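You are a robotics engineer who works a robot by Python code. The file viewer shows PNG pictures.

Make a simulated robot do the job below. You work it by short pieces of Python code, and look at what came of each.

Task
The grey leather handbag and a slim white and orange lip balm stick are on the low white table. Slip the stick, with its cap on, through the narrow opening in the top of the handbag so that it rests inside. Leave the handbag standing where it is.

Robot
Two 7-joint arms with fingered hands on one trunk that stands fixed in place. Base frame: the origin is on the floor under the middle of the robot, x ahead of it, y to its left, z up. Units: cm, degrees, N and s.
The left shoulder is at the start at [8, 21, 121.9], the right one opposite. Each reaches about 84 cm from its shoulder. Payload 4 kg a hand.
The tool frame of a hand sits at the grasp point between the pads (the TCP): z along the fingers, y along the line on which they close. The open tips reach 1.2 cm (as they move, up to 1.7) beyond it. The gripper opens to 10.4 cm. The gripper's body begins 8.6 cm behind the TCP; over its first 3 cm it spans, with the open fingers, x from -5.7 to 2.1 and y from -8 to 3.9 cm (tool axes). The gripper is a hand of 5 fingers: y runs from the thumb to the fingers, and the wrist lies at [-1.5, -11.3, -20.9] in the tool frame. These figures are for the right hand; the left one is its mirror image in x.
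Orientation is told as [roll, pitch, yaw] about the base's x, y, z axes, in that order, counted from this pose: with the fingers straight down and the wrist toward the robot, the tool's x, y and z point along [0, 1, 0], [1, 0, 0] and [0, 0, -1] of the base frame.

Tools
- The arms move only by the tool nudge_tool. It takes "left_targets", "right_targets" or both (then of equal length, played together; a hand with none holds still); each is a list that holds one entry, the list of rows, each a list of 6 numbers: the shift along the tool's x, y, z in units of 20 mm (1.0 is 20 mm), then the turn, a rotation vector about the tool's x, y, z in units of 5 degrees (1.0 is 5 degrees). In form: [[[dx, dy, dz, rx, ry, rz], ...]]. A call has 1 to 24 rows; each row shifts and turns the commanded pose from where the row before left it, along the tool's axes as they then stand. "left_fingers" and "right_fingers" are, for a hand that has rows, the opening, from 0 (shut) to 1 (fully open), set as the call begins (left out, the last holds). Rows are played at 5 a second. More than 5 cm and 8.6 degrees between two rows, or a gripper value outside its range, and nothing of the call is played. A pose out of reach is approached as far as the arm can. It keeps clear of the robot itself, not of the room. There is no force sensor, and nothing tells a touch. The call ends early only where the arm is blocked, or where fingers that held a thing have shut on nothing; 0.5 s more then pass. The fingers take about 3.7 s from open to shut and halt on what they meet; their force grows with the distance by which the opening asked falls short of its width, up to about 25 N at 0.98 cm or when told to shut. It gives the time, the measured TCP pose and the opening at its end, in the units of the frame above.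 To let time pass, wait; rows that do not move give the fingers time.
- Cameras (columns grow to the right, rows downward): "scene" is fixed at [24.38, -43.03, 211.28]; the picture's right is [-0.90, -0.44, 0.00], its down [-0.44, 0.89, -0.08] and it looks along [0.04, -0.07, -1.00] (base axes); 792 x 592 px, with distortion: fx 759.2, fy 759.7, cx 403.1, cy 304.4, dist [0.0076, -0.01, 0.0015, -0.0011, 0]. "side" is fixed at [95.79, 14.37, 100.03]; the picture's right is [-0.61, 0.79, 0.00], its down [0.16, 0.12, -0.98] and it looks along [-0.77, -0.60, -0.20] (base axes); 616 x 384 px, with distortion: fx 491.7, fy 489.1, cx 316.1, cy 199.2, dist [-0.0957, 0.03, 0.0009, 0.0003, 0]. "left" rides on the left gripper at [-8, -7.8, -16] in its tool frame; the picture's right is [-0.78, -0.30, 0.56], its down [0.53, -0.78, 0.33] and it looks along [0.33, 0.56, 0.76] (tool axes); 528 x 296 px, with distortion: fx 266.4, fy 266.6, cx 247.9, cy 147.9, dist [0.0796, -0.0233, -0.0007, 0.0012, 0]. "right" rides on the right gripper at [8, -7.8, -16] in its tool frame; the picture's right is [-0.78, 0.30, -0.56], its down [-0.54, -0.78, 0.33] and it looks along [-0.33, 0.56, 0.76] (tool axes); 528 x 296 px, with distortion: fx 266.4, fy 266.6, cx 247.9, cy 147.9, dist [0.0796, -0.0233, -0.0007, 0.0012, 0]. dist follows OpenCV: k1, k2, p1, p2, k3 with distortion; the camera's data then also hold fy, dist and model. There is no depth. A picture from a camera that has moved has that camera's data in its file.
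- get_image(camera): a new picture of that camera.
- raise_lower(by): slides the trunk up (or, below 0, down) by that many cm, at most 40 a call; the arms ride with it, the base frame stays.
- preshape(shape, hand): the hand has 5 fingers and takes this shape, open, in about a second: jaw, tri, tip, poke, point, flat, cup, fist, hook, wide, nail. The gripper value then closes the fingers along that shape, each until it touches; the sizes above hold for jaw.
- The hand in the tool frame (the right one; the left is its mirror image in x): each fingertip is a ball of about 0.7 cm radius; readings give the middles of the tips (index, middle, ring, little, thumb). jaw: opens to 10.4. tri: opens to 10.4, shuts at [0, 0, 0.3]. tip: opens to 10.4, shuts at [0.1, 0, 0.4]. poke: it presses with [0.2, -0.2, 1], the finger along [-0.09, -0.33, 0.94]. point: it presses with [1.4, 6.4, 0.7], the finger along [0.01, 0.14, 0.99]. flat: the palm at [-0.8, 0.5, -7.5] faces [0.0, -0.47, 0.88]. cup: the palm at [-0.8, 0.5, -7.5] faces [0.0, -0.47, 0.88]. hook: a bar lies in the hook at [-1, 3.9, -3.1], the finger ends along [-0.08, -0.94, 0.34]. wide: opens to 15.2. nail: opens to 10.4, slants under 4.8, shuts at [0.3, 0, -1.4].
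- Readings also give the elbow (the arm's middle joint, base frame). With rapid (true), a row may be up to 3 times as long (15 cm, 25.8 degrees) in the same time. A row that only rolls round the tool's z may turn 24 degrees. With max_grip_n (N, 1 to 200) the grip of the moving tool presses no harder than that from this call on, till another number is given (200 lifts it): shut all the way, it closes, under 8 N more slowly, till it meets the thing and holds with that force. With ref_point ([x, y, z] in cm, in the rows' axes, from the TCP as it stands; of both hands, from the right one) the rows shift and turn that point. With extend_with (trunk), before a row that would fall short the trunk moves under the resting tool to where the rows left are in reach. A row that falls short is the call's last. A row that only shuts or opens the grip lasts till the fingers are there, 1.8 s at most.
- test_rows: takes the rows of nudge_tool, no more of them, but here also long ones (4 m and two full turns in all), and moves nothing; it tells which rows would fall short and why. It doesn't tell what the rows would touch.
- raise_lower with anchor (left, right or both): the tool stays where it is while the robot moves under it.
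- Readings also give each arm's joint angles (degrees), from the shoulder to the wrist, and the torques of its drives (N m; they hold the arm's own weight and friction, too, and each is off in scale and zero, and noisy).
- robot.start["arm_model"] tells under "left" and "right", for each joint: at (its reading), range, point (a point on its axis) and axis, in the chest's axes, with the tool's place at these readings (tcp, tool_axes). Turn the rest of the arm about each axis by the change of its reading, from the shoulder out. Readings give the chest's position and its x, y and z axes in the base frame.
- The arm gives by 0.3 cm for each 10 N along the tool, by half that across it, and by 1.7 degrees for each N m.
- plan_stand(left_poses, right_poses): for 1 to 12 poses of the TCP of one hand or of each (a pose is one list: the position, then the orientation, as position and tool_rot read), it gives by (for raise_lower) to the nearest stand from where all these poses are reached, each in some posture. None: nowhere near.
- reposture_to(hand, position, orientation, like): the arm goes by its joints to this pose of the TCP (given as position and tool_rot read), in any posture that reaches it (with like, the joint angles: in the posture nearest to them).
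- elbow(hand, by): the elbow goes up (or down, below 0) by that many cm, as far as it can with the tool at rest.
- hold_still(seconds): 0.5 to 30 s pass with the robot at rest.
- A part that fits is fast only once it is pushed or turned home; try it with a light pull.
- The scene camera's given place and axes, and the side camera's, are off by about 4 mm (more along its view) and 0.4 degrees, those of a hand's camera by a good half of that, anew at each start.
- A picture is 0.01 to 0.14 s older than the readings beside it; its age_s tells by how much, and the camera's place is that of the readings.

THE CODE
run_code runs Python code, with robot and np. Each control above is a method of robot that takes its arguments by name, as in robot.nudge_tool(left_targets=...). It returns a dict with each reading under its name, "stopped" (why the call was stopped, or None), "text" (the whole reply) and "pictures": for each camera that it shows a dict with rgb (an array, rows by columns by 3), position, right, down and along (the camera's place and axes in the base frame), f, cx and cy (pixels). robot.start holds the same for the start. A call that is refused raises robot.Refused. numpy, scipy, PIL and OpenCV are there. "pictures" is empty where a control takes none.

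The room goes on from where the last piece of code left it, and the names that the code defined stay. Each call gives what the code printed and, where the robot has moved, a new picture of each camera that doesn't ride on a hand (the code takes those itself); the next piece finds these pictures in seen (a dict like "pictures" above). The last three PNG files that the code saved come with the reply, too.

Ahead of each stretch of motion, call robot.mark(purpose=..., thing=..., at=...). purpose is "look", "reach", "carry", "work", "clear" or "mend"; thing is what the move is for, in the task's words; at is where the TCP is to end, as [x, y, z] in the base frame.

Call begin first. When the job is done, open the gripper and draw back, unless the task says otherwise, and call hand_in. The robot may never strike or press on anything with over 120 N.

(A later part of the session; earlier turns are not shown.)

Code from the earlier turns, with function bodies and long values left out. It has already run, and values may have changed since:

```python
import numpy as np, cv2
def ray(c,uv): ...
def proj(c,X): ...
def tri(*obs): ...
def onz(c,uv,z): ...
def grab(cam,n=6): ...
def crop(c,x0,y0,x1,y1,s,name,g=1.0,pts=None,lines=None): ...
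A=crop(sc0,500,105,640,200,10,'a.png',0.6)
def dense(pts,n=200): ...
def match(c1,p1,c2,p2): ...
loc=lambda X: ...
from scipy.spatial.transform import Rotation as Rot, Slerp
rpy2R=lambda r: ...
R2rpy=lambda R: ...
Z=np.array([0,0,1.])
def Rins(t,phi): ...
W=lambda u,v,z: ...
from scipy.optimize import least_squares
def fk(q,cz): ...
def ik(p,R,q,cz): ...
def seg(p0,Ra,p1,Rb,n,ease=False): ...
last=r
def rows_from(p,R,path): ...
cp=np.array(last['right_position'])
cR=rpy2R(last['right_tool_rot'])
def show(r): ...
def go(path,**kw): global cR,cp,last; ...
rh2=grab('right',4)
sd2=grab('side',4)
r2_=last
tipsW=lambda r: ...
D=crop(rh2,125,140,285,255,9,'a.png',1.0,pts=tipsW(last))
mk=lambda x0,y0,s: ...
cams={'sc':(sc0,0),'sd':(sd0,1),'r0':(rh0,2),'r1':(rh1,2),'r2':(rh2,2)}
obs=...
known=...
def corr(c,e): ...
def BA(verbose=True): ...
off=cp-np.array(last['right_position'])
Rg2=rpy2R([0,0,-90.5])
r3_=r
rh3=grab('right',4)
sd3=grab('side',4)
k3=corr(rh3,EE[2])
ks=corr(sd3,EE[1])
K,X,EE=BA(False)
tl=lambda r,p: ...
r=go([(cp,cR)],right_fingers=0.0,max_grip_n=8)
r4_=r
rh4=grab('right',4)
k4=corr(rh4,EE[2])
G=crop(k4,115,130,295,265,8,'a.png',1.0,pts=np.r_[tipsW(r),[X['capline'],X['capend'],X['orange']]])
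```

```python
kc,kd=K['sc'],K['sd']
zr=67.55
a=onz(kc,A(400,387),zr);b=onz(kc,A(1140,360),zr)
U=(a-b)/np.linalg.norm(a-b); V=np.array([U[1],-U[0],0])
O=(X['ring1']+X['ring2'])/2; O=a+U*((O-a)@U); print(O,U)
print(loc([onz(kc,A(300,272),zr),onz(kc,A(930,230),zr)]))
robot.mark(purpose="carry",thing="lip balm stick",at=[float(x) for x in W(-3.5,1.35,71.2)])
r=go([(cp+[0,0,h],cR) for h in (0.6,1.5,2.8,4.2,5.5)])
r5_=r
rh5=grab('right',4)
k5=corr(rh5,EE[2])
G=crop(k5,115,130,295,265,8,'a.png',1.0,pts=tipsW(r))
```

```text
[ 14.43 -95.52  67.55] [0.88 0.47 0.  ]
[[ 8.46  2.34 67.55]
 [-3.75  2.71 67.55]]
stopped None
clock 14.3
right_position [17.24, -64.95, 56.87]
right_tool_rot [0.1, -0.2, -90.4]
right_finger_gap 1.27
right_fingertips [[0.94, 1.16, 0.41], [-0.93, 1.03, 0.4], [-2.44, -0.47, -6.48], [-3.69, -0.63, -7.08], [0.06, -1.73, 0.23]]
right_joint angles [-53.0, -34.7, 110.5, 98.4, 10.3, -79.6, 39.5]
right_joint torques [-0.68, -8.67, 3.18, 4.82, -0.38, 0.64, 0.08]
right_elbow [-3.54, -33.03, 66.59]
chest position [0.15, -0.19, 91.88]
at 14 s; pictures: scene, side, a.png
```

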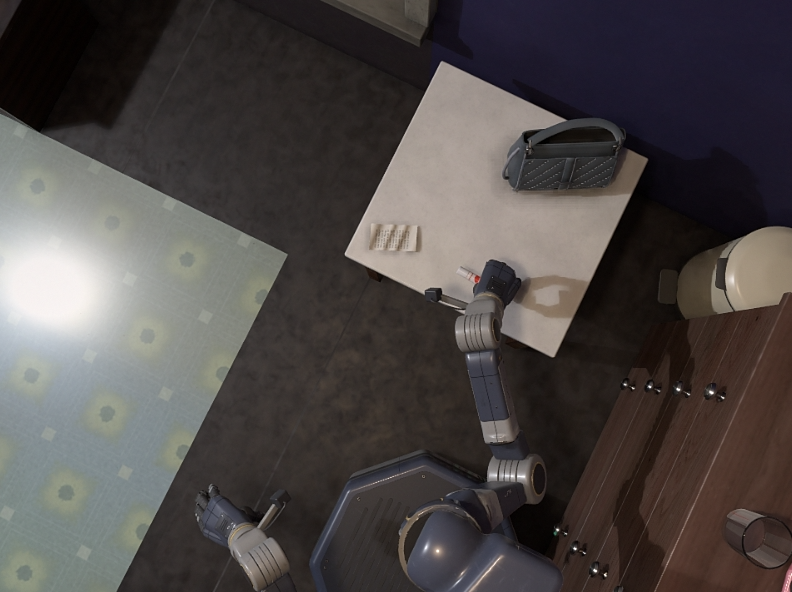

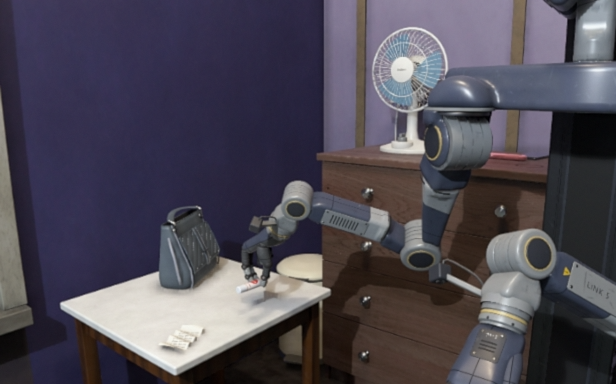

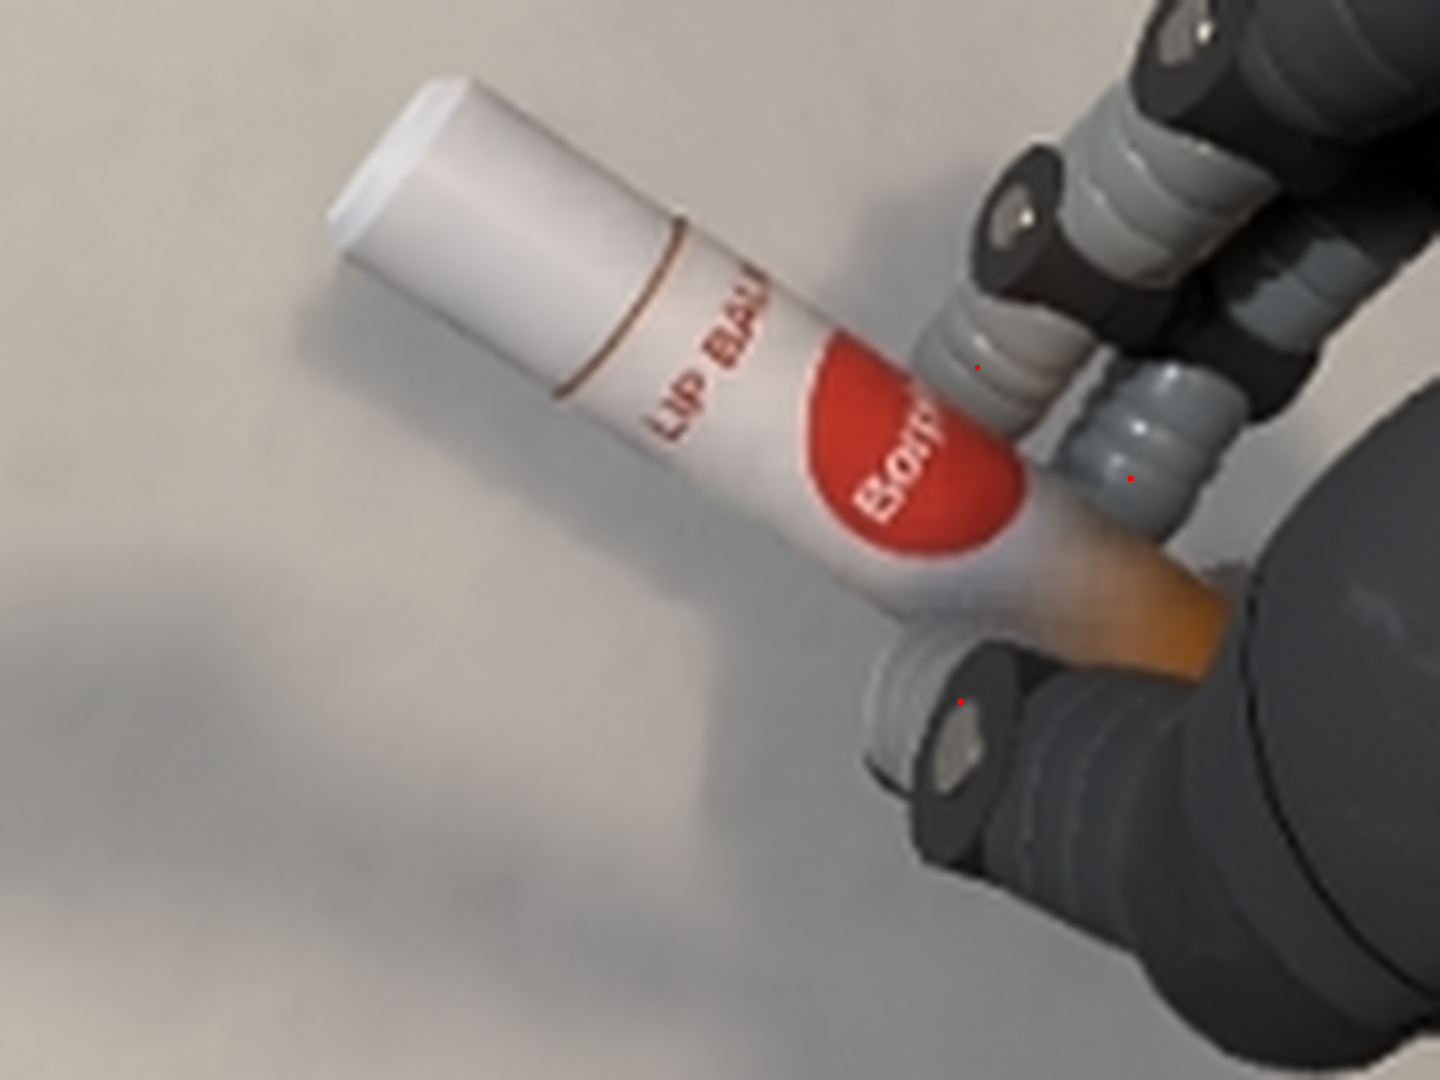

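```python
def on_toolz(k,r,uv,z):
    o,d=ray(k,uv);R=rpy2R(r['right_tool_rot']);o=tl(r,o);d=d@R;return o+d*(z-o[2])/d[2]
ce=on_toolz(k5,r5_,G(386,153),0.25);cl=on_toolz(k5,r5_,G(619,308),0.22);print(ce,cl)
g0=np.array([0,-0.31,0.2]);dt=(ce-g0)/np.linalg.norm(ce-g0);print(dt)
def align(a,b):
    ax=np.cross(a,b);return Rot.from_rotvec(ax/np.linalg.norm(ax)*np.arccos(a@b)).as_matrix()
Ri0=Rins(25,33);dw=Ri0[:,0]-0.03*V;dw/=np.linalg.norm(dw)
Ri=align(Ri0@dt,dw)@Ri0
cross=W(-1.7,1.35,68.0)
pfin=cross-dw*(71.1-68)/-dw[2]-Ri@g0
phov=pfin-dw*6.0
print(pfin,phov,loc(phov+Ri@ce),R2rpy(Ri),np.degrees(Rot.from_matrix(cR.T@Ri).magnitude()))
n=22;ts=np.arange(1,n+1)/n;ts=0.4*ts+0.6*(0.5-0.5*np.cos(np.pi*ts))
b0,b1,b2,b3=cp,cp+[0,-4,12],phov+[1.5,15,3.5],phov
sl=Slerp([0,1],Rot.from_matrix([cR,Ri]))
carry=[((1-t)**3*b0+3*(1-t)**2*t*b1+3*(1-t)*t*t*b2+t**3*b3,sl(min(t,1)).as_matrix()) for t in ts]
for p,R in carry[1::2]: print(p,'cap',loc(p+R@ce)[0],'cam',loc(p+R@[8,-7.8,-16])[0])
print(robot.test_rows(right_targets=[rows_from(cp,cR,carry+[(pfin,Ri)])])['text'])
```

```text
[ 6.4  -0.13  0.25] [ 4.2  -0.26  0.22]
[1.   0.03 0.01]
[ 12.69 -98.27  71.23] [ 10.55 -99.63  76.67] [[-2.98  1.44 70.74]] [-67.5  -10.52 -30.05] 84.3562779105518
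[ 17.27 -65.75  58.6 ] cap [ 22.38 -22.11  58.04] cam [ 28.18 -28.43  73.91]
[ 17.1  -67.01  61.14] cap [ 21.71 -21.41  60.11] cam [ 28.47 -28.32  75.34]
[ 16.68 -69.09  64.29] cap [ 20.38 -20.2   62.65] cam [ 28.23 -27.92  76.93]
[ 15.98 -72.11  67.73] cap [ 18.23 -18.35  65.37] cam [ 27.14 -27.11  78.38]
[ 15.03 -76.01  71.07] cap [ 15.26 -15.84  67.93] cam [ 25.02 -25.79  79.39]
[ 13.93 -80.58  73.91] cap [ 11.7  -12.78  70.01] cam [ 21.96 -23.99  79.73]
[ 12.85 -85.43  75.93] cap [ 7.88 -9.39 71.36] cam [ 18.27 -21.8   79.33]
[ 11.93 -90.11  77.03] cap [ 4.22 -5.98 71.91] cam [ 14.4  -19.45  78.25]
[ 11.23 -94.21  77.31] cap [ 1.06 -2.86 71.8 ] cam [ 10.82 -17.19  76.77]
[ 10.79 -97.45  77.07] cap [-1.37 -0.32 71.3 ] cam [  7.92 -15.28  75.24]
[ 10.55 -99.63  76.67] cap [-2.98  1.44 70.74] cam [  5.92 -13.91  74.  ]
right hand would fall short: row 22 (row 22: joint 2, 3 at its end (1 is at the shoulder); short by 0.6 cm and 1.0 degrees; another posture of the arm reaches the last pose; with extend_with the robot looks for a place from which the rows are in reach)
right fingertips at the last pose, as now bent (base frame): [[13.7, -98.8, 70.5], [13.0, -99.2, 72.1], [14.0, -93.1, 75.9], [13.7, -92.9, 77.2], [11.1, -97.6, 70.8]]
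at 14 s; pictures: scene, side
```

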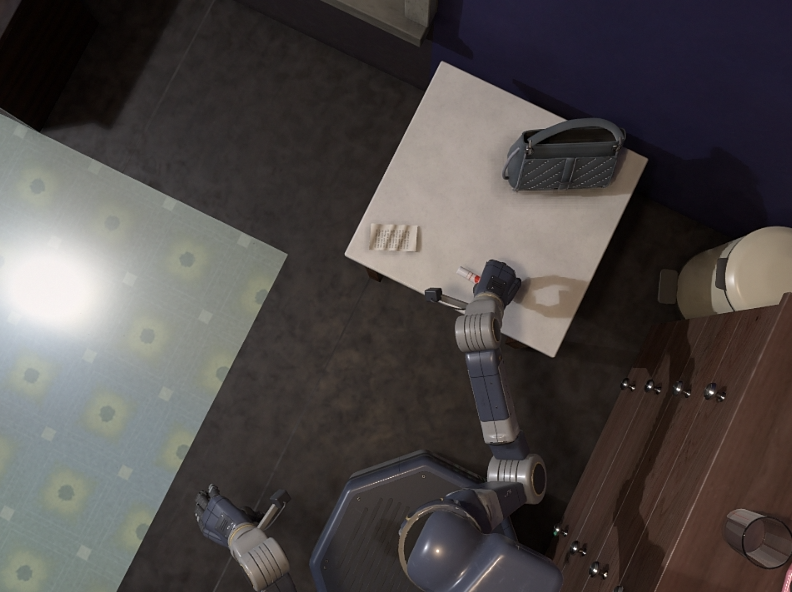

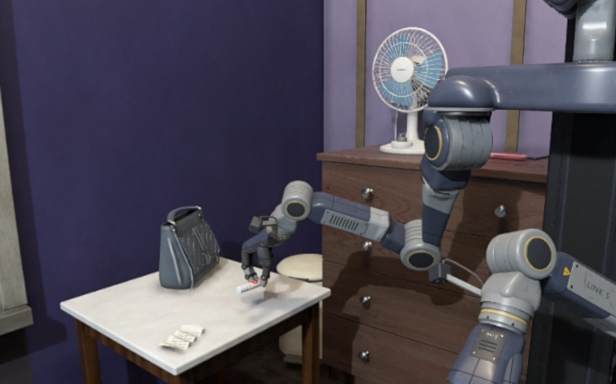

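```python
def plan(t,phi,hov=5.6,uc=-1.7,n=22,ax=0.5):
    Ri0=Rins(t,phi);dw=Ri0[:,0]-0.03*V;dw/=np.linalg.norm(dw)
    Ri=align(Ri0@dt,dw)@Ri0
    cross=W(uc,1.35,68.0)
    pfin=cross-dw*(71.1-68)/-dw[2]-Ri@g0
    phov=pfin+hov*(ax*dw/dw[2]+(1-ax)*Z)
    ts=np.arange(1,n+1)/n;ts=0.4*ts+0.6*(0.5-0.5*np.cos(np.pi*ts))
    b0,b1,b2,b3=cp,cp+[0,-4,12],phov+[1.5,15,3.0],phov
    sl=Slerp([0,1],Rot.from_matrix([cR,Ri]))
    carry=[((1-s)**3*b0+3*(1-s)**2*s*b1+3*(1-s)*s*s*b2+s**3*b3,sl(min(s,1)).as_matrix()) for s in ts]
    return carry,pfin,phov,Ri
for t in (12,16,20,25):
  for phi in (28,34,40):
    carry,pfin,phov,Ri=plan(t,phi)
    q=np.array(last['right_joint angles'])
    for p,R in carry[1::2]: q,e=ik(p,R,q,91.88)
    q2,e2=ik(pfin,Ri,q,91.88)
    tx=robot.test_rows(right_targets=[rows_from(cp,cR,carry[1::2]+[(phov+[0,-0.8,0.3],Ri),(pfin+[0,-0.8,0],Ri)])])['text']
    print(t,phi,q.round(0),round(e,2),q2.round(0),'camz',(phov+Ri@[8,-7.8,-16])[2].round(1),tx[:75].split('\n')[0])
```

```text
12 28 [-82. -66. 132.  39. -10. -20. -27.] 0.0 [-86. -60. 141.  34. -31. -14. -15.] camz 71.9 every row is in reach
12 34 [-78. -66. 127.  40.   5. -13. -38.] 0.0 [-83. -59. 141.  35.  -8.  -7. -39.] camz 71.6 every row is in reach
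12 40 [-75. -66. 126.  40.  44.  -8. -76.] 0.02 [-76. -63. 121.  35.  46.   1. -75.] camz 71.2 every row is in reach
16 28 [-83. -66. 137.  38.  -2. -20. -36.] 0.0 [-87. -60. 146.  34. -19. -14. -28.] camz 72.7 every row is in reach
16 34 [-79. -66. 132.  40.  17. -14. -50.] 0.01 [-83. -60. 140.  35.   8.  -8. -50.] camz 72.3 every row is in reach
16 40 [-76. -66. 130.  39.  56. -10. -87.] 0.02 [ -79.  -60.  137.   35.   84.   -6. -124.] camz 71.9 every row is in reach
20 28 [-84. -66. 144.  37.   5. -21. -46.] 0.0 [-87. -61. 147.  34.  -8. -14. -36.] camz 73.6 right hand would fall short: row 12 (row 12: joint 2, 3 at its end (1 is at
20 34 [-80. -66. 138.  38.  27. -15. -61.] 0.01 [-82. -61. 142.  35.  21.  -9. -60.] camz 73.1 every row is in reach
20 40 [-77. -66. 135.  38.  62. -13. -94.] 0.01 [ -80.  -61.  141.   34.   82.   -9. -121.] camz 72.5 every row is in reach
25 28 [-84. -66. 147.  38.  12. -22. -51.] 0.56 [-86. -63. 147.  33.   4. -16. -43.] camz 74.7 right hand would fall short: row 11, 12 (row 11: joint 2, 3 at its end (1 i
25 34 [-82. -66. 147.  36.  35. -18. -73.] 0.04 [-83. -61. 146.  34.  35. -11. -73.] camz 74.1 right hand would fall short: row 12 (row 12: joint 2, 3 at its end (1 is at
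25 40 [ -79.  -66.  144.   36.   66.  -17. -100.] 0.01 [ -81.  -61.  147.   33.   79.  -12. -119.] camz 73.4 right hand would fall short: row 12 (row 12: joint 2, 3 at its end (1 is at
at 14 s; pictures: scene, side
```

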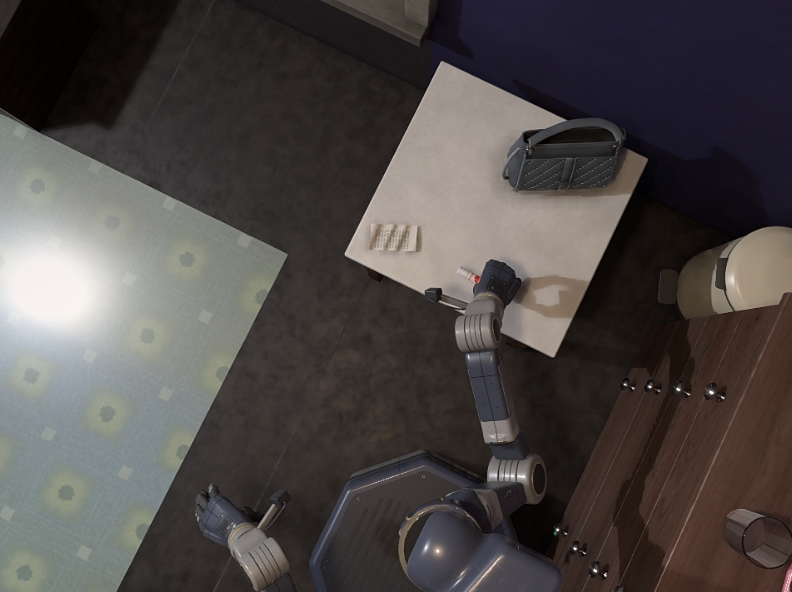

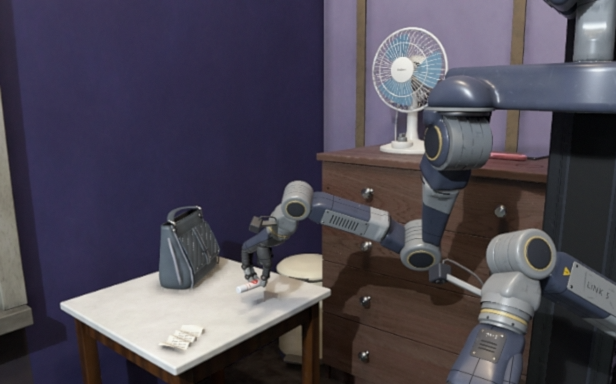

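```python
carry,pfin,phov,Ri=plan(15,29,hov=5.6,uc=-1.9,n=22,ax=1.0)
for p,R in carry[11::2]: print('cap',loc(p+R@ce)[0],'cam',loc(p+R@[8,-7.8,-16])[0])
tx=robot.test_rows(right_targets=[rows_from(cp,cR,carry+[(pfin,Ri)])])['text'];print(tx)
if tx.startswith('every'):
    robot.mark(purpose="carry",thing="lip balm stick",at=[float(x) for x in pfin])
    r=go(carry); r6_=r; print(cp,R2rpy(cR))
    rh6=grab('right',5); sd6=grab('side',6); sc6=grab('scene',5)
    k6=corr(rh6,EE[2]);ks=corr(sd6,EE[1]);kc6=corr(sc6,EE[0])
    Rm=rpy2R(r['right_tool_rot']);pm=np.array(r['right_position'])
    rim=[W(9.6,0,zr),W(-9.6,0,zr),W(-9.6,2.7,zr),W(9.6,2.7,zr),W(9.6,0,zr)]
    H6=crop(k6,0,0,528,296,3,'a.png',0.7,pts=[X['ring1'],X['ring2'],pm+Rm@ce])
    SD6=crop(ks,150,160,240,240,12,'b.png',0.7,pts=[X['ring1'],X['ring2'],pm+Rm@ce])
    SC6=crop(kc6,500,85,640,200,9,'c.png',0.7,pts=[X['ring1'],X['ring2'],pm+Rm@ce])
```

```text
cap [ 12.13 -12.81  69.37] cam [ 23.65 -23.27  78.48]
cap [ 8.4  -9.42 70.7 ] cam [ 20.18 -21.06  77.85]
cap [ 4.76 -6.   71.32] cam [ 16.4  -18.71  76.65]
cap [ 1.58 -2.88 71.33] cam [ 12.82 -16.47  75.13]
cap [-0.91 -0.34 70.96] cam [  9.84 -14.58  73.62]
cap [-2.57  1.43 70.52] cam [  7.77 -13.23  72.44]
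every row is in reach
right fingertips at the last pose, as now bent (base frame): [[13.9, -98.7, 70.3], [13.5, -99.0, 72.0], [15.4, -92.8, 75.2], [15.4, -92.4, 76.5], [11.4, -97.3, 71.0]]
stopped stopped in row 9 (right hand): the held thing left the tool; the commanded pose is now the measured one
clock 16.4
right_position [15.98, -73.16, 68.81]
right_tool_rot [-26.2, -10.7, -71.2]
right_finger_gap 0.03
right_fingertips [[0.89, 0.47, 0.5], [-0.89, 0.36, 0.41], [-2.47, -0.63, -5.51], [-3.54, -0.89, -6.19], [-0.01, -0.82, 0.28]]
right_joint angles [-63.0, -54.3, 113.0, 95.3, 8.3, -81.6, 22.6]
right_joint torques [0.25, -10.78, 3.85, 3.82, -0.88, 0.71, 0.1]
right_elbow [-4.71, -41.48, 73.62]
chest position [0.15, -0.22, 91.91]
[ 11.83 -98.95  76.77] [-75.6   -4.23 -32.78]
at 16 s; pictures: scene, side, a.png, b.png, c.png
```

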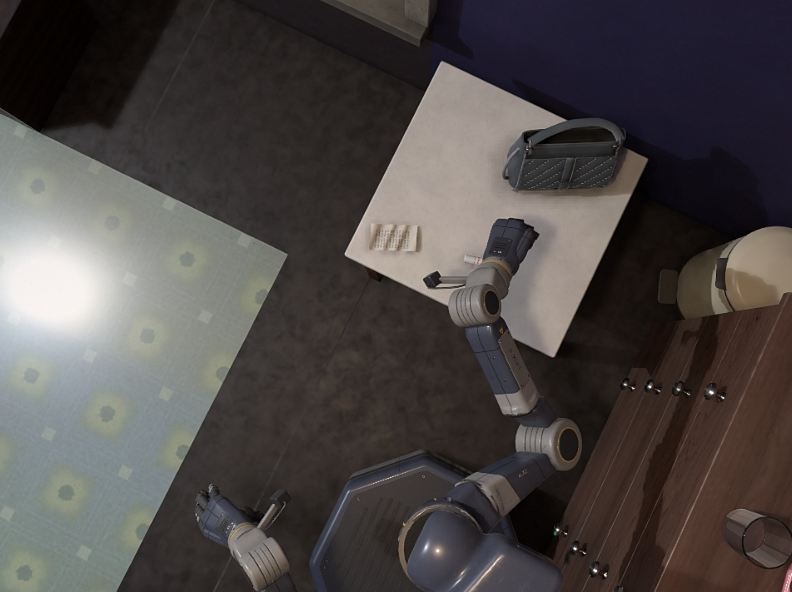

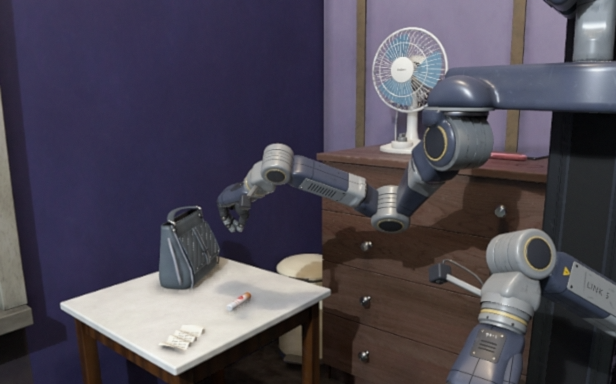

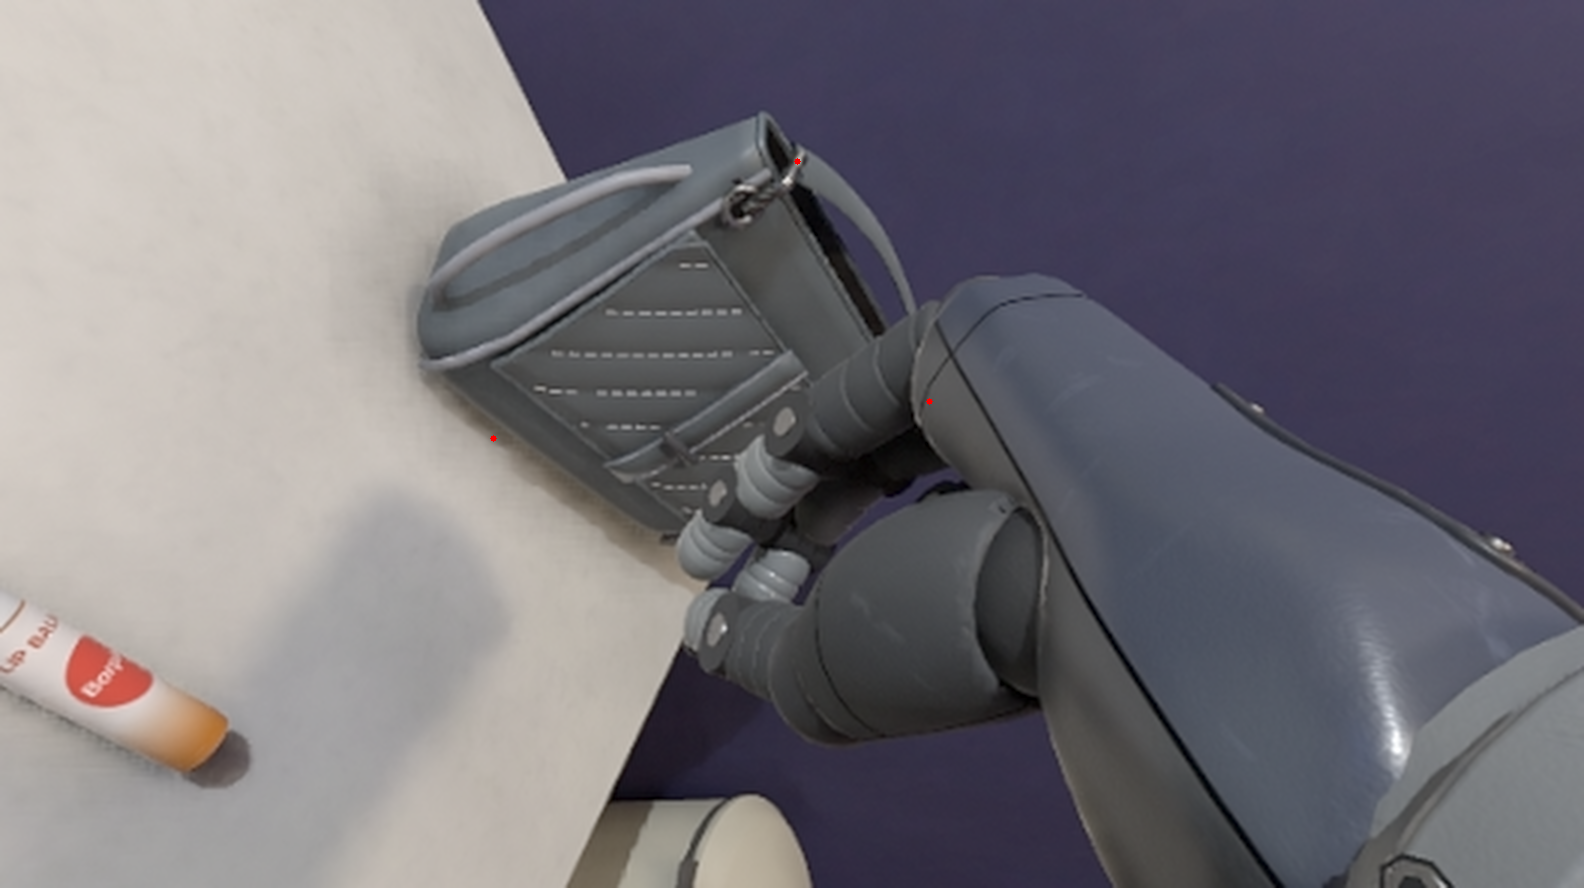

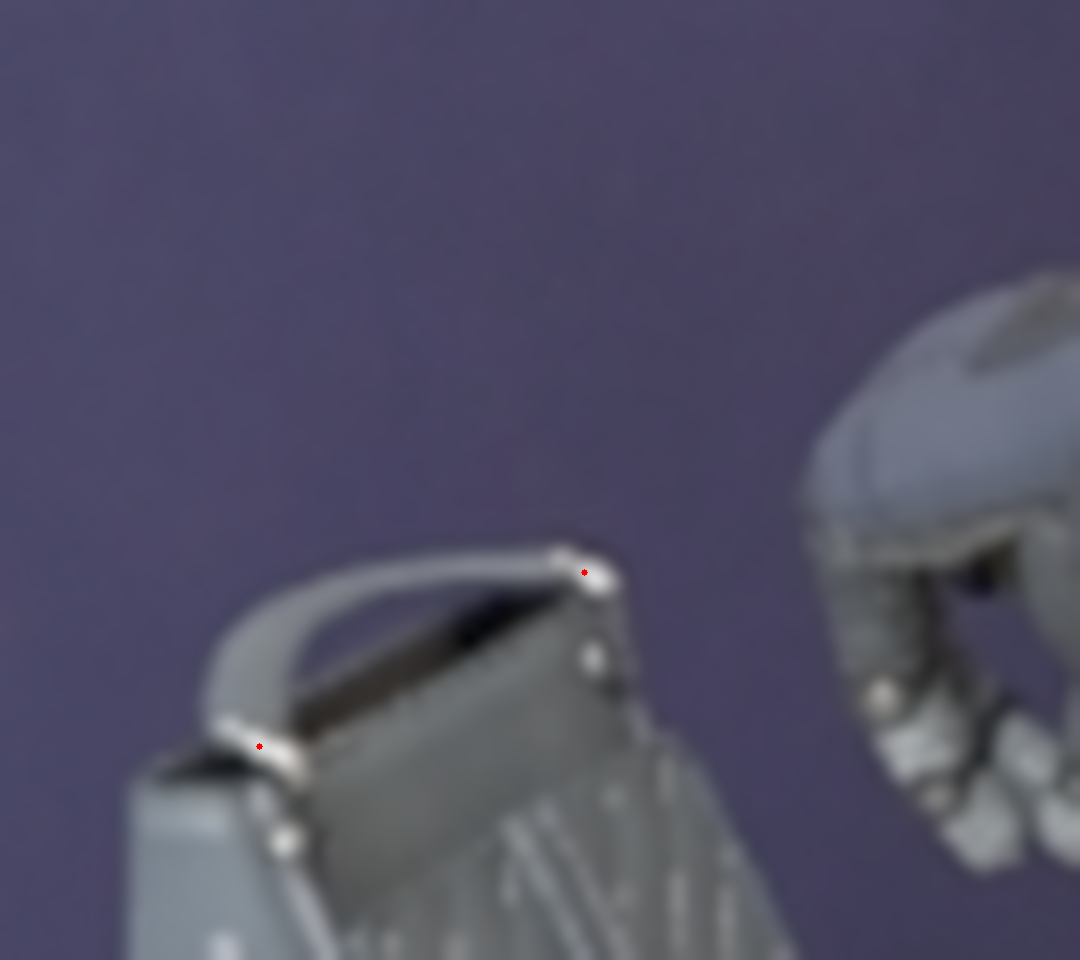

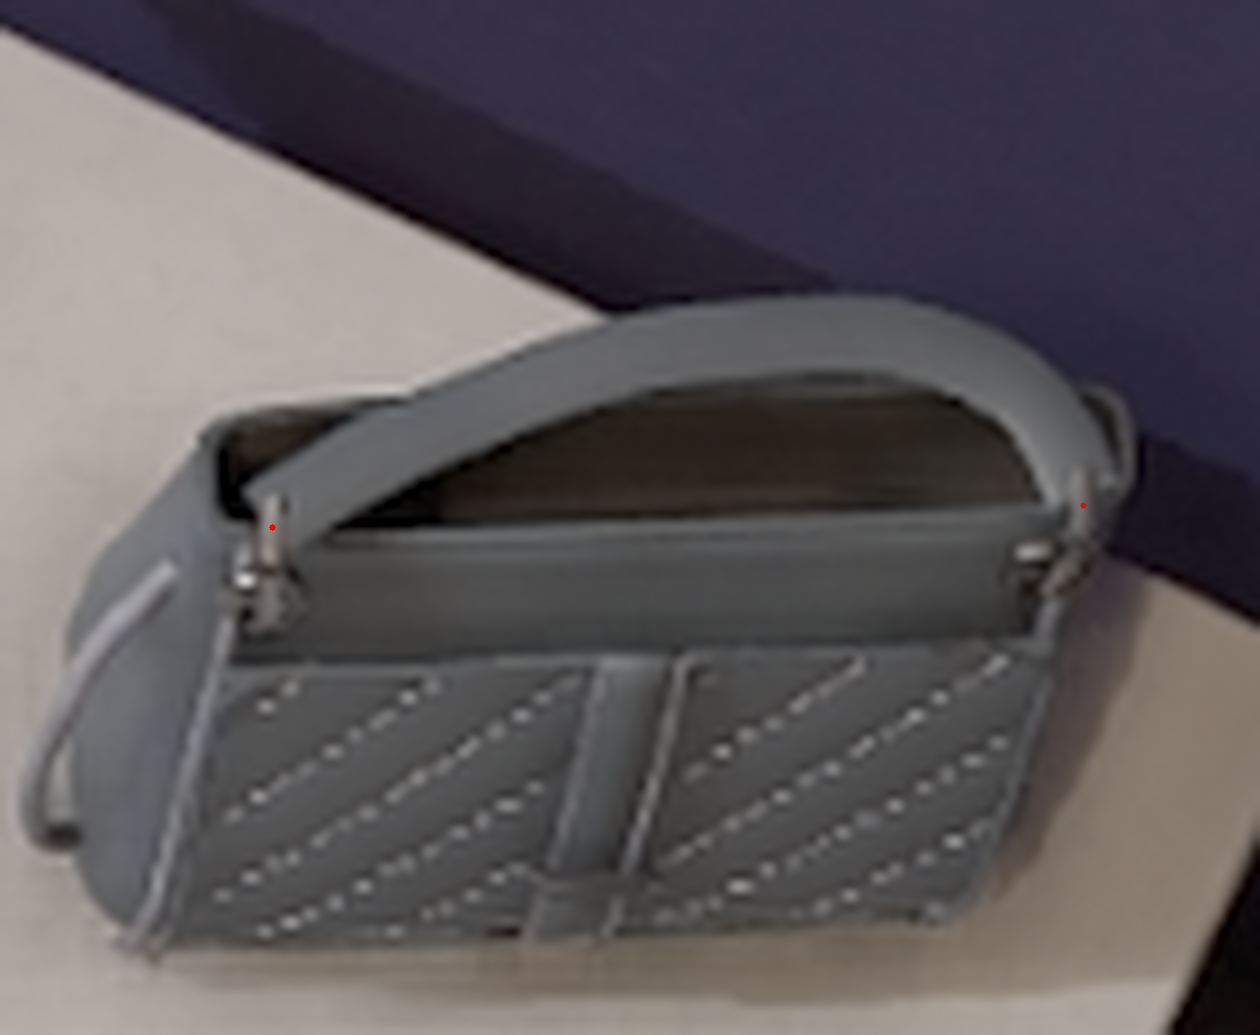

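```python
cp=np.array(last['right_position']);cR=rpy2R(last['right_tool_rot'])
print(r4_['text'][:200]);print(r6_['text'][:200])
from scipy.ndimage import map_coordinates,gaussian_filter
def toolcam(k,r):
    R=rpy2R(r['right_tool_rot']);d=dict(k);d['position']=tl(r,k['position'])
    for n in('right','down','along'):d[n]=np.array(k[n])@R
    return d
TC=[toolcam(corr(c,EE[2]),r) for c,r in((rh2,r2_),(rh3,r3_),(rh4,r4_),(rh5,r5_),(rh6,r6_))]
for t in TC:print(t['position'],t['along'].round(3).tolist())
tc=dict(TC[1])
for n in('position','right','down','along'):tc[n]=np.mean([t[n] for t in TC],0)
def feat(c,s=0.7):
    f=c['f32'];return gaussian_filter(np.log((f[...,0]+10)/(f[...,1]+10))*1.0+0.6*(gaussian_filter(np.log(f[...,1]+10),3)-np.log(f[...,1]+10)),s)
def samp(F,c,Xs):
    uv=proj(c,Xs);return map_coordinates(F,[uv[:,1],uv[:,0]],order=1,mode='nearest')
xs,an=np.meshgrid(np.linspace(0.2,4.7,90),np.radians(np.linspace(-25,75,30)))
M=np.c_[xs.ravel(),-0.9*np.sin(an.ravel()),-0.9*np.cos(an.ravel())]
p3=np.array([0,-0.27,0.22]);tex=samp(feat(rh3),tc,M+p3)
def track(c,x0):
    x=np.array(x0,float)
    for s in(2.0,0.7):
        F=feat(c,s);tx=samp(feat(rh3,s),tc,M+p3)
        o=least_squares(lambda x:samp(F,tc,Rot.from_rotvec(np.radians(x[3:]*10)).apply(M)+x[:3])-tx,x/[1,1,1,10,10,10],diff_step=None,loss='soft_l1',f_scale=.05);x=o.x*[1,1,1,10,10,10]
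    return x,np.sqrt(np.mean(o.fun**2)).round(3)
for n,c,x0 in(('r2',rh2,[0.3,-.27,4.58,0,0,0.5]),('r3',rh3,[0,-.27,.22,0,0,0]),('r4',rh4,[0,-.3,.22,0,0,3]),('r5',rh5,[0,-.3,.22,0,0,3])):print(n,track(c,x0))
print('r2 expected',tl(r2_,np.array(r3_['right_position'])+rpy2R(r3_['right_tool_rot'])@p3))
SDn=crop(corr(sd6,EE[1]),210,275,270,325,16,'a.png',0.9)
SCn=crop(corr(sc6,EE[0]),445,235,505,285,16,'b.png',0.9)
Hn=crop(k6,0,180,110,275,10,'c.png',1.0)
```

```text
clock: 12.9
left_position: [42.59, -3.64, 58.7]
left_tool_rot: [0.1, 0.1, 0.0]
left_finger_gap: 10.37
left_shape: jaw
left_fingertips: [[-0.55, 5.86, 0.27], [0.99, 5.88, 0.39], [2.8, 5.99, -0.09], [4.
clock: 16.4
left_position: [42.59, -3.65, 58.69]
left_tool_rot: [0.1, 0.1, 0.0]
left_finger_gap: 10.37
left_shape: jaw
left_fingertips: [[-0.55, 5.86, 0.27], [0.99, 5.88, 0.39], [2.8, 5.99, -0.09], [4
[  7.92  -7.85 -15.83] [-0.333, 0.557, 0.76]
[  7.94  -7.87 -15.67] [-0.335, 0.555, 0.761]
[  7.93  -7.87 -15.67] [-0.335, 0.556, 0.761]
[  7.91  -7.85 -15.63] [-0.334, 0.554, 0.763]
[  7.86  -8.06 -15.61] [-0.333, 0.554, 0.763]
r2 (array([ 0.24, -0.3 ,  4.68,  1.83, -0.64,  0.99]), np.float64(0.037))
r3 (array([ 0.  , -0.27,  0.22,  0.  ,  0.  ,  0.  ]), np.float64(0.0))
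r4 (array([-0.04, -0.43,  0.32,  0.5 , -0.19,  5.11]), np.float64(0.031))
r5 (array([-0.02, -0.45,  0.3 , -0.75,  0.25,  3.44]), np.float64(0.032))
r2 expected [ 0.29 -0.27  4.58]
at 16 s; pictures: a.png, b.png, c.png
```

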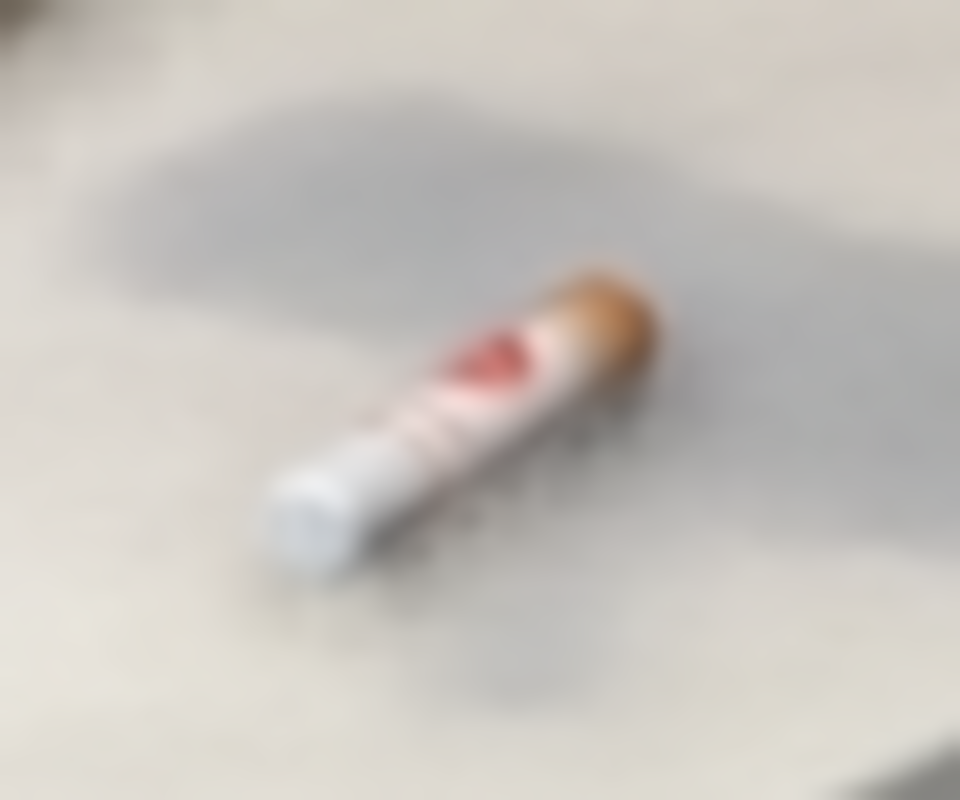

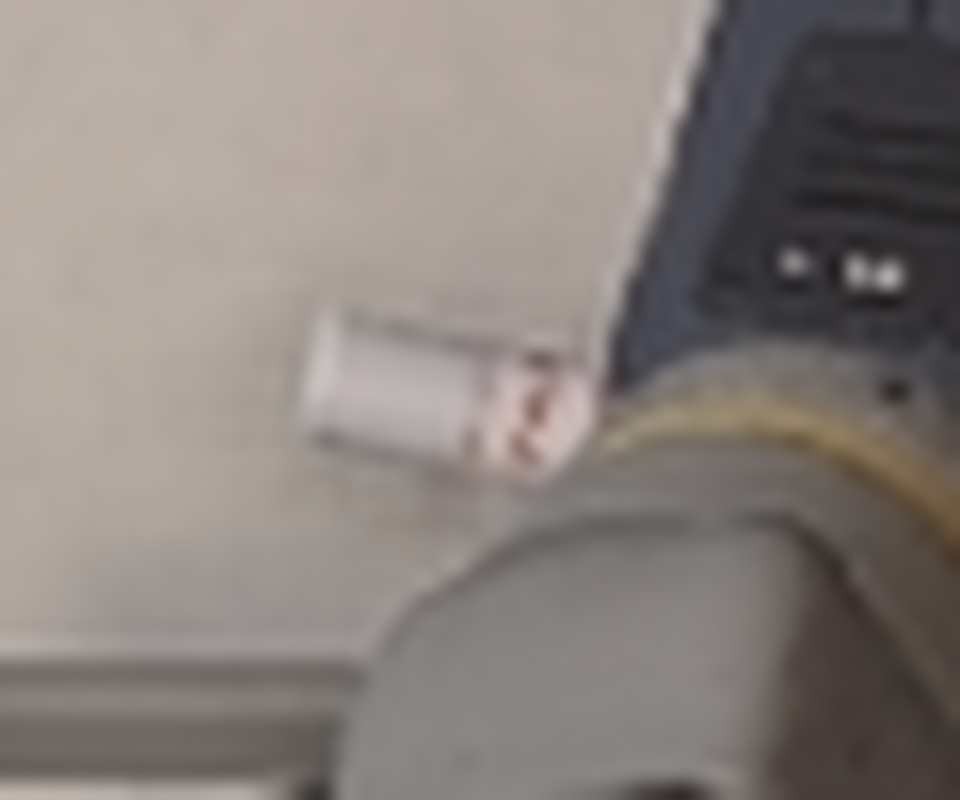

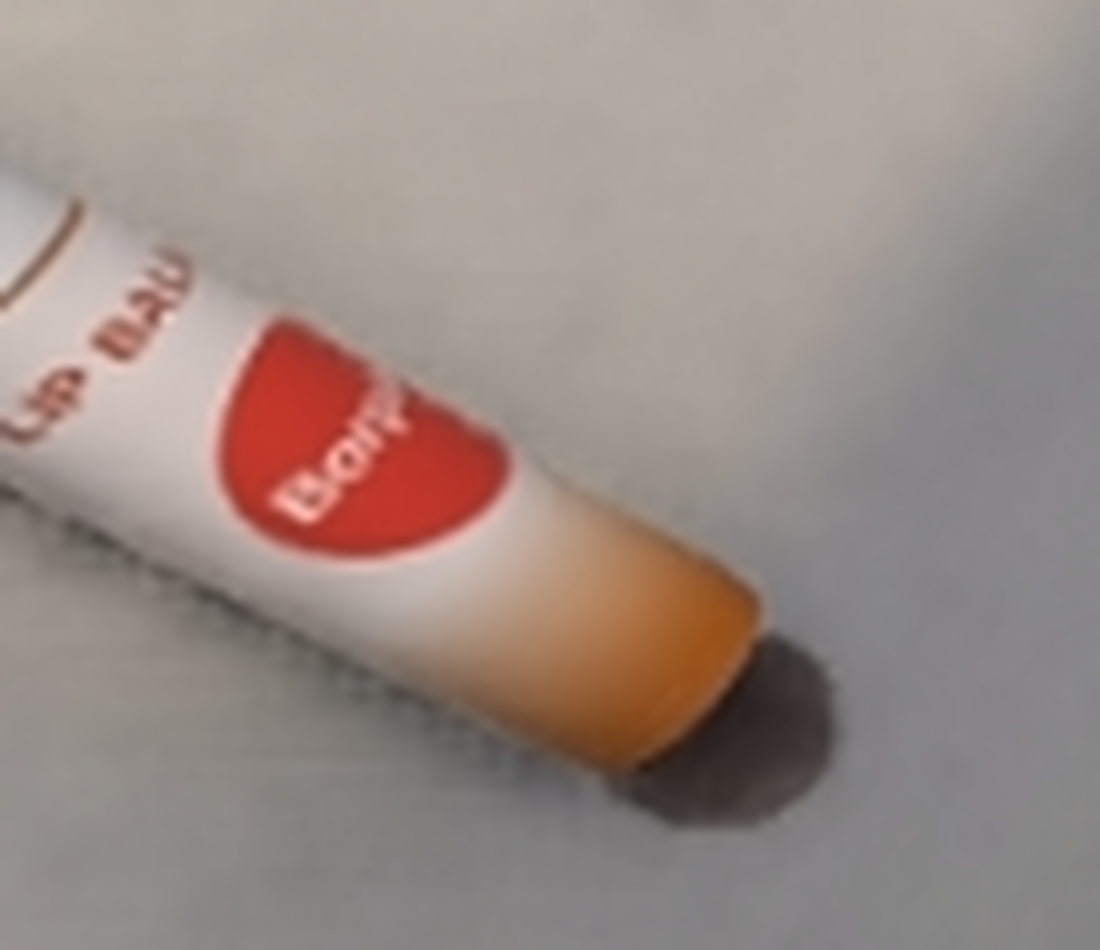

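```python
import os
print(sorted(os.listdir('.')))
cams['r6']=(rh6,2)
obs['pipe'].append(('r6',H6(689,171),.6))
obs['keeper'].append(('r6',H6(678,449),.8))
obs['corner'].append(('r6',H6(764,113),1.2))
obs['ring1'].append(('r6',H6(798,165),1.2))
obs['n_capline']=[('r6',Hn(0,300),1.5),('sc',SCn(478,408),.5),('sd',SDn(402,452),.8)]
obs['n_capend']=[('sc',SCn(308,372),.5),('sd',SDn(310,527),.5)]
obs['n_orange']=[('r6',Hn(692,690),.6),('sd',SDn(615,322),.7)]
K,X,EE=BA(True)
kn=known;known=[]
K_,X_,E_=BA(False);known=kn;print(E_)
for n in('capend','capline','orange','n_capline','n_capend','n_orange'):print(n,X_[n])
_=crop(corr(sd3,EE[1]),228,278,280,322,22,'a.png',1.0)
_=crop(corr(sd2,EE[1]),228,262,280,306,22,'b.png',1.0)
_=crop(rh5,205,150,295,245,12,'c.png',0.7)
```

```text
['.link', '.mark', '.new', '.shown', 'a.png', 'b.png', 'c.png', 'now.json', 'pics', 'printed.txt']
[[-0.24  0.24  0.16 -0.04 -0.21  0.35]
 [-0.25  0.09  0.58 -0.16 -0.03  0.1 ]
 [ 0.01  0.21  0.26 -0.1  -0.03  0.07]]
capline [ 21.35 -64.9   51.08] [0.09 0.12 0.22] [('r2', [-0.0, 0.1]), ('r0', [0.1, 0.2]), ('sc', [-0.8, 0.4]), ('sd', [-0.4, 0.5]), ('r3', [0.1, -0.1])]
capend [ 23.54 -64.97  50.95] [0.09 0.12 0.2 ] [('r2', [-0.4, -0.0]), ('r0', [0.1, -0.1]), ('sc', [0.2, -0.5]), ('sd', [-0.3, -0.2]), ('r3', [0.3, 0.5])]
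orange [ 15.03 -64.76  51.25] [0.1  0.1  0.18] [('r2', [0.6, 0.0]), ('r0', [0.8, 0.4]), ('sc', [-0.1, 0.9]), ('sd', [0.2, -0.5]), ('r1', [-0.6, 0.0]), ('r3', [-2.1, -0.3])]
mat [ 67.9  -55.82   0.12] [0.31 0.3  0.24] [('sc', [0.6, -1.1]), ('r0', [-0.3, -0.3]), ('r1', [-0.3, -0.2])]
flower2 [ 92.52 -41.96   0.08] [0.52 0.38 0.25] [('r0', [0.0, 0.3]), ('r1', [-0.0, -0.3])]
flower3 [116.15 -41.79   0.11] [0.67 0.45 0.25] [('r0', [-0.1, -0.1]), ('r1', [0.0, 0.1])]
leg [ 41.41 -60.28   0.1 ] [0.28 0.26 0.25] [('r0', [-0.1, -0.2]), ('r1', [0.1, 0.1])]
tc1 [ 46.62 -58.12  49.62] [0.2  0.23 0.33] [('sc', [0.1, 0.1]), ('sd', [-0.7, -0.3]), ('r0', [-0.4, 0.0])]
tc2 [  46.64 -105.94   49.42] [0.25 0.38 0.44] [('sc', [-0.1, -0.1]), ('sd', [0.2, 0.1])]
tc3 [ -2.79 -58.23  49.68] [0.26 0.23 0.42] [('sc', [0.0, 0.1]), ('sd', [-0.1, 0.0])]
corner [ 23.99 -92.84  67.45] [0.15 0.21 0.2 ] [('sc', [-0.0, 0.1]), ('sd', [0.3, 1.1]), ('r0', [0.7, -0.2]), ('r6', [0.6, -0.1])]
pipe [ 23.31 -90.91  64.25] [0.13 0.18 0.15] [('sc', [0.2, -0.1]), ('sd', [0.5, 0.2]), ('r0', [-0.3, 0.1]), ('r6', [0.0, -0.4])]
ring1 [ 21.86 -91.31  68.34] [0.16 0.21 0.19] [('sc', [-0.1, -0.1]), ('sd', [-0.0, -0.4]), ('r6', [-0.5, 0.4])]
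ring2 [  6.49 -99.36  68.22] [0.21 0.25 0.29] [('sc', [0.0, 0.1]), ('sd', [-0.1, -0.0])]
keeper [ 11.62 -90.42  58.19] [0.17 0.24 0.2 ] [('sc', [-0.5, -0.3]), ('r2', [-0.1, 0.8]), ('sd', [-0.5, -1.2]), ('r6', [0.5, -0.2])]
st1 [  4.05 -94.31  55.27] [0.2  0.24 0.21] [('sc', [-0.3, -0.5]), ('r2', [0.1, 0.2])]
st2 [ 19.05 -86.78  57.05] [0.15 0.25 0.21] [('sc', [-0.1, -0.1]), ('r2', [0.1, 0.1])]
B [ 18.92 -64.27  51.96] [0.16 0.18 0.41] [('r2', [-0.0, -0.1]), ('r3', [0.0, 0.1])]
P [ 20.63 -64.42  51.61] [0.14 0.2  0.44] [('r2', [0.0, 0.0]), ('r3', [-0.0, -0.0])]
n_capline [ 21.2  -69.    51.47] [0.12 0.15 0.26] [('r6', [-0.4, -0.7]), ('sc', [0.3, 0.2]), ('sd', [-0.3, -0.2])]
n_capend [ 23.48 -68.5   51.16] [0.14 0.15 0.2 ] [('sc', [0.0, 0.1]), ('sd', [-0.1, -0.0])]
n_orange [ 14.94 -70.59  51.05] [0.17 0.17 0.29] [('r6', [-0.0, -0.1]), ('sd', [0.5, -0.0])]
[('r2', [-2.0, -1.0]), ('r2', [-0.2, -0.5]), ('sd', [-0.1, 0.5]), ('sd', [-0.0, 0.1]), ('sd', [0.1, -0.0])]
[[-0.21  0.26  0.18 -0.06 -0.19  0.36]
 [-0.25  0.01  0.84 -0.06 -0.01  0.02]
 [ 0.25  0.24  0.16 -0.13 -0.14  0.11]]
capend [ 23.4  -64.9   51.28]
capline [ 21.23 -64.83  51.41]
orange [ 14.94 -64.7   51.58]
n_capline [ 21.11 -68.91  51.79]
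n_capend [ 23.37 -68.41  51.49]
n_orange [ 14.92 -70.46  51.43]
at 16 s; pictures: a.png, b.png, c.png
```

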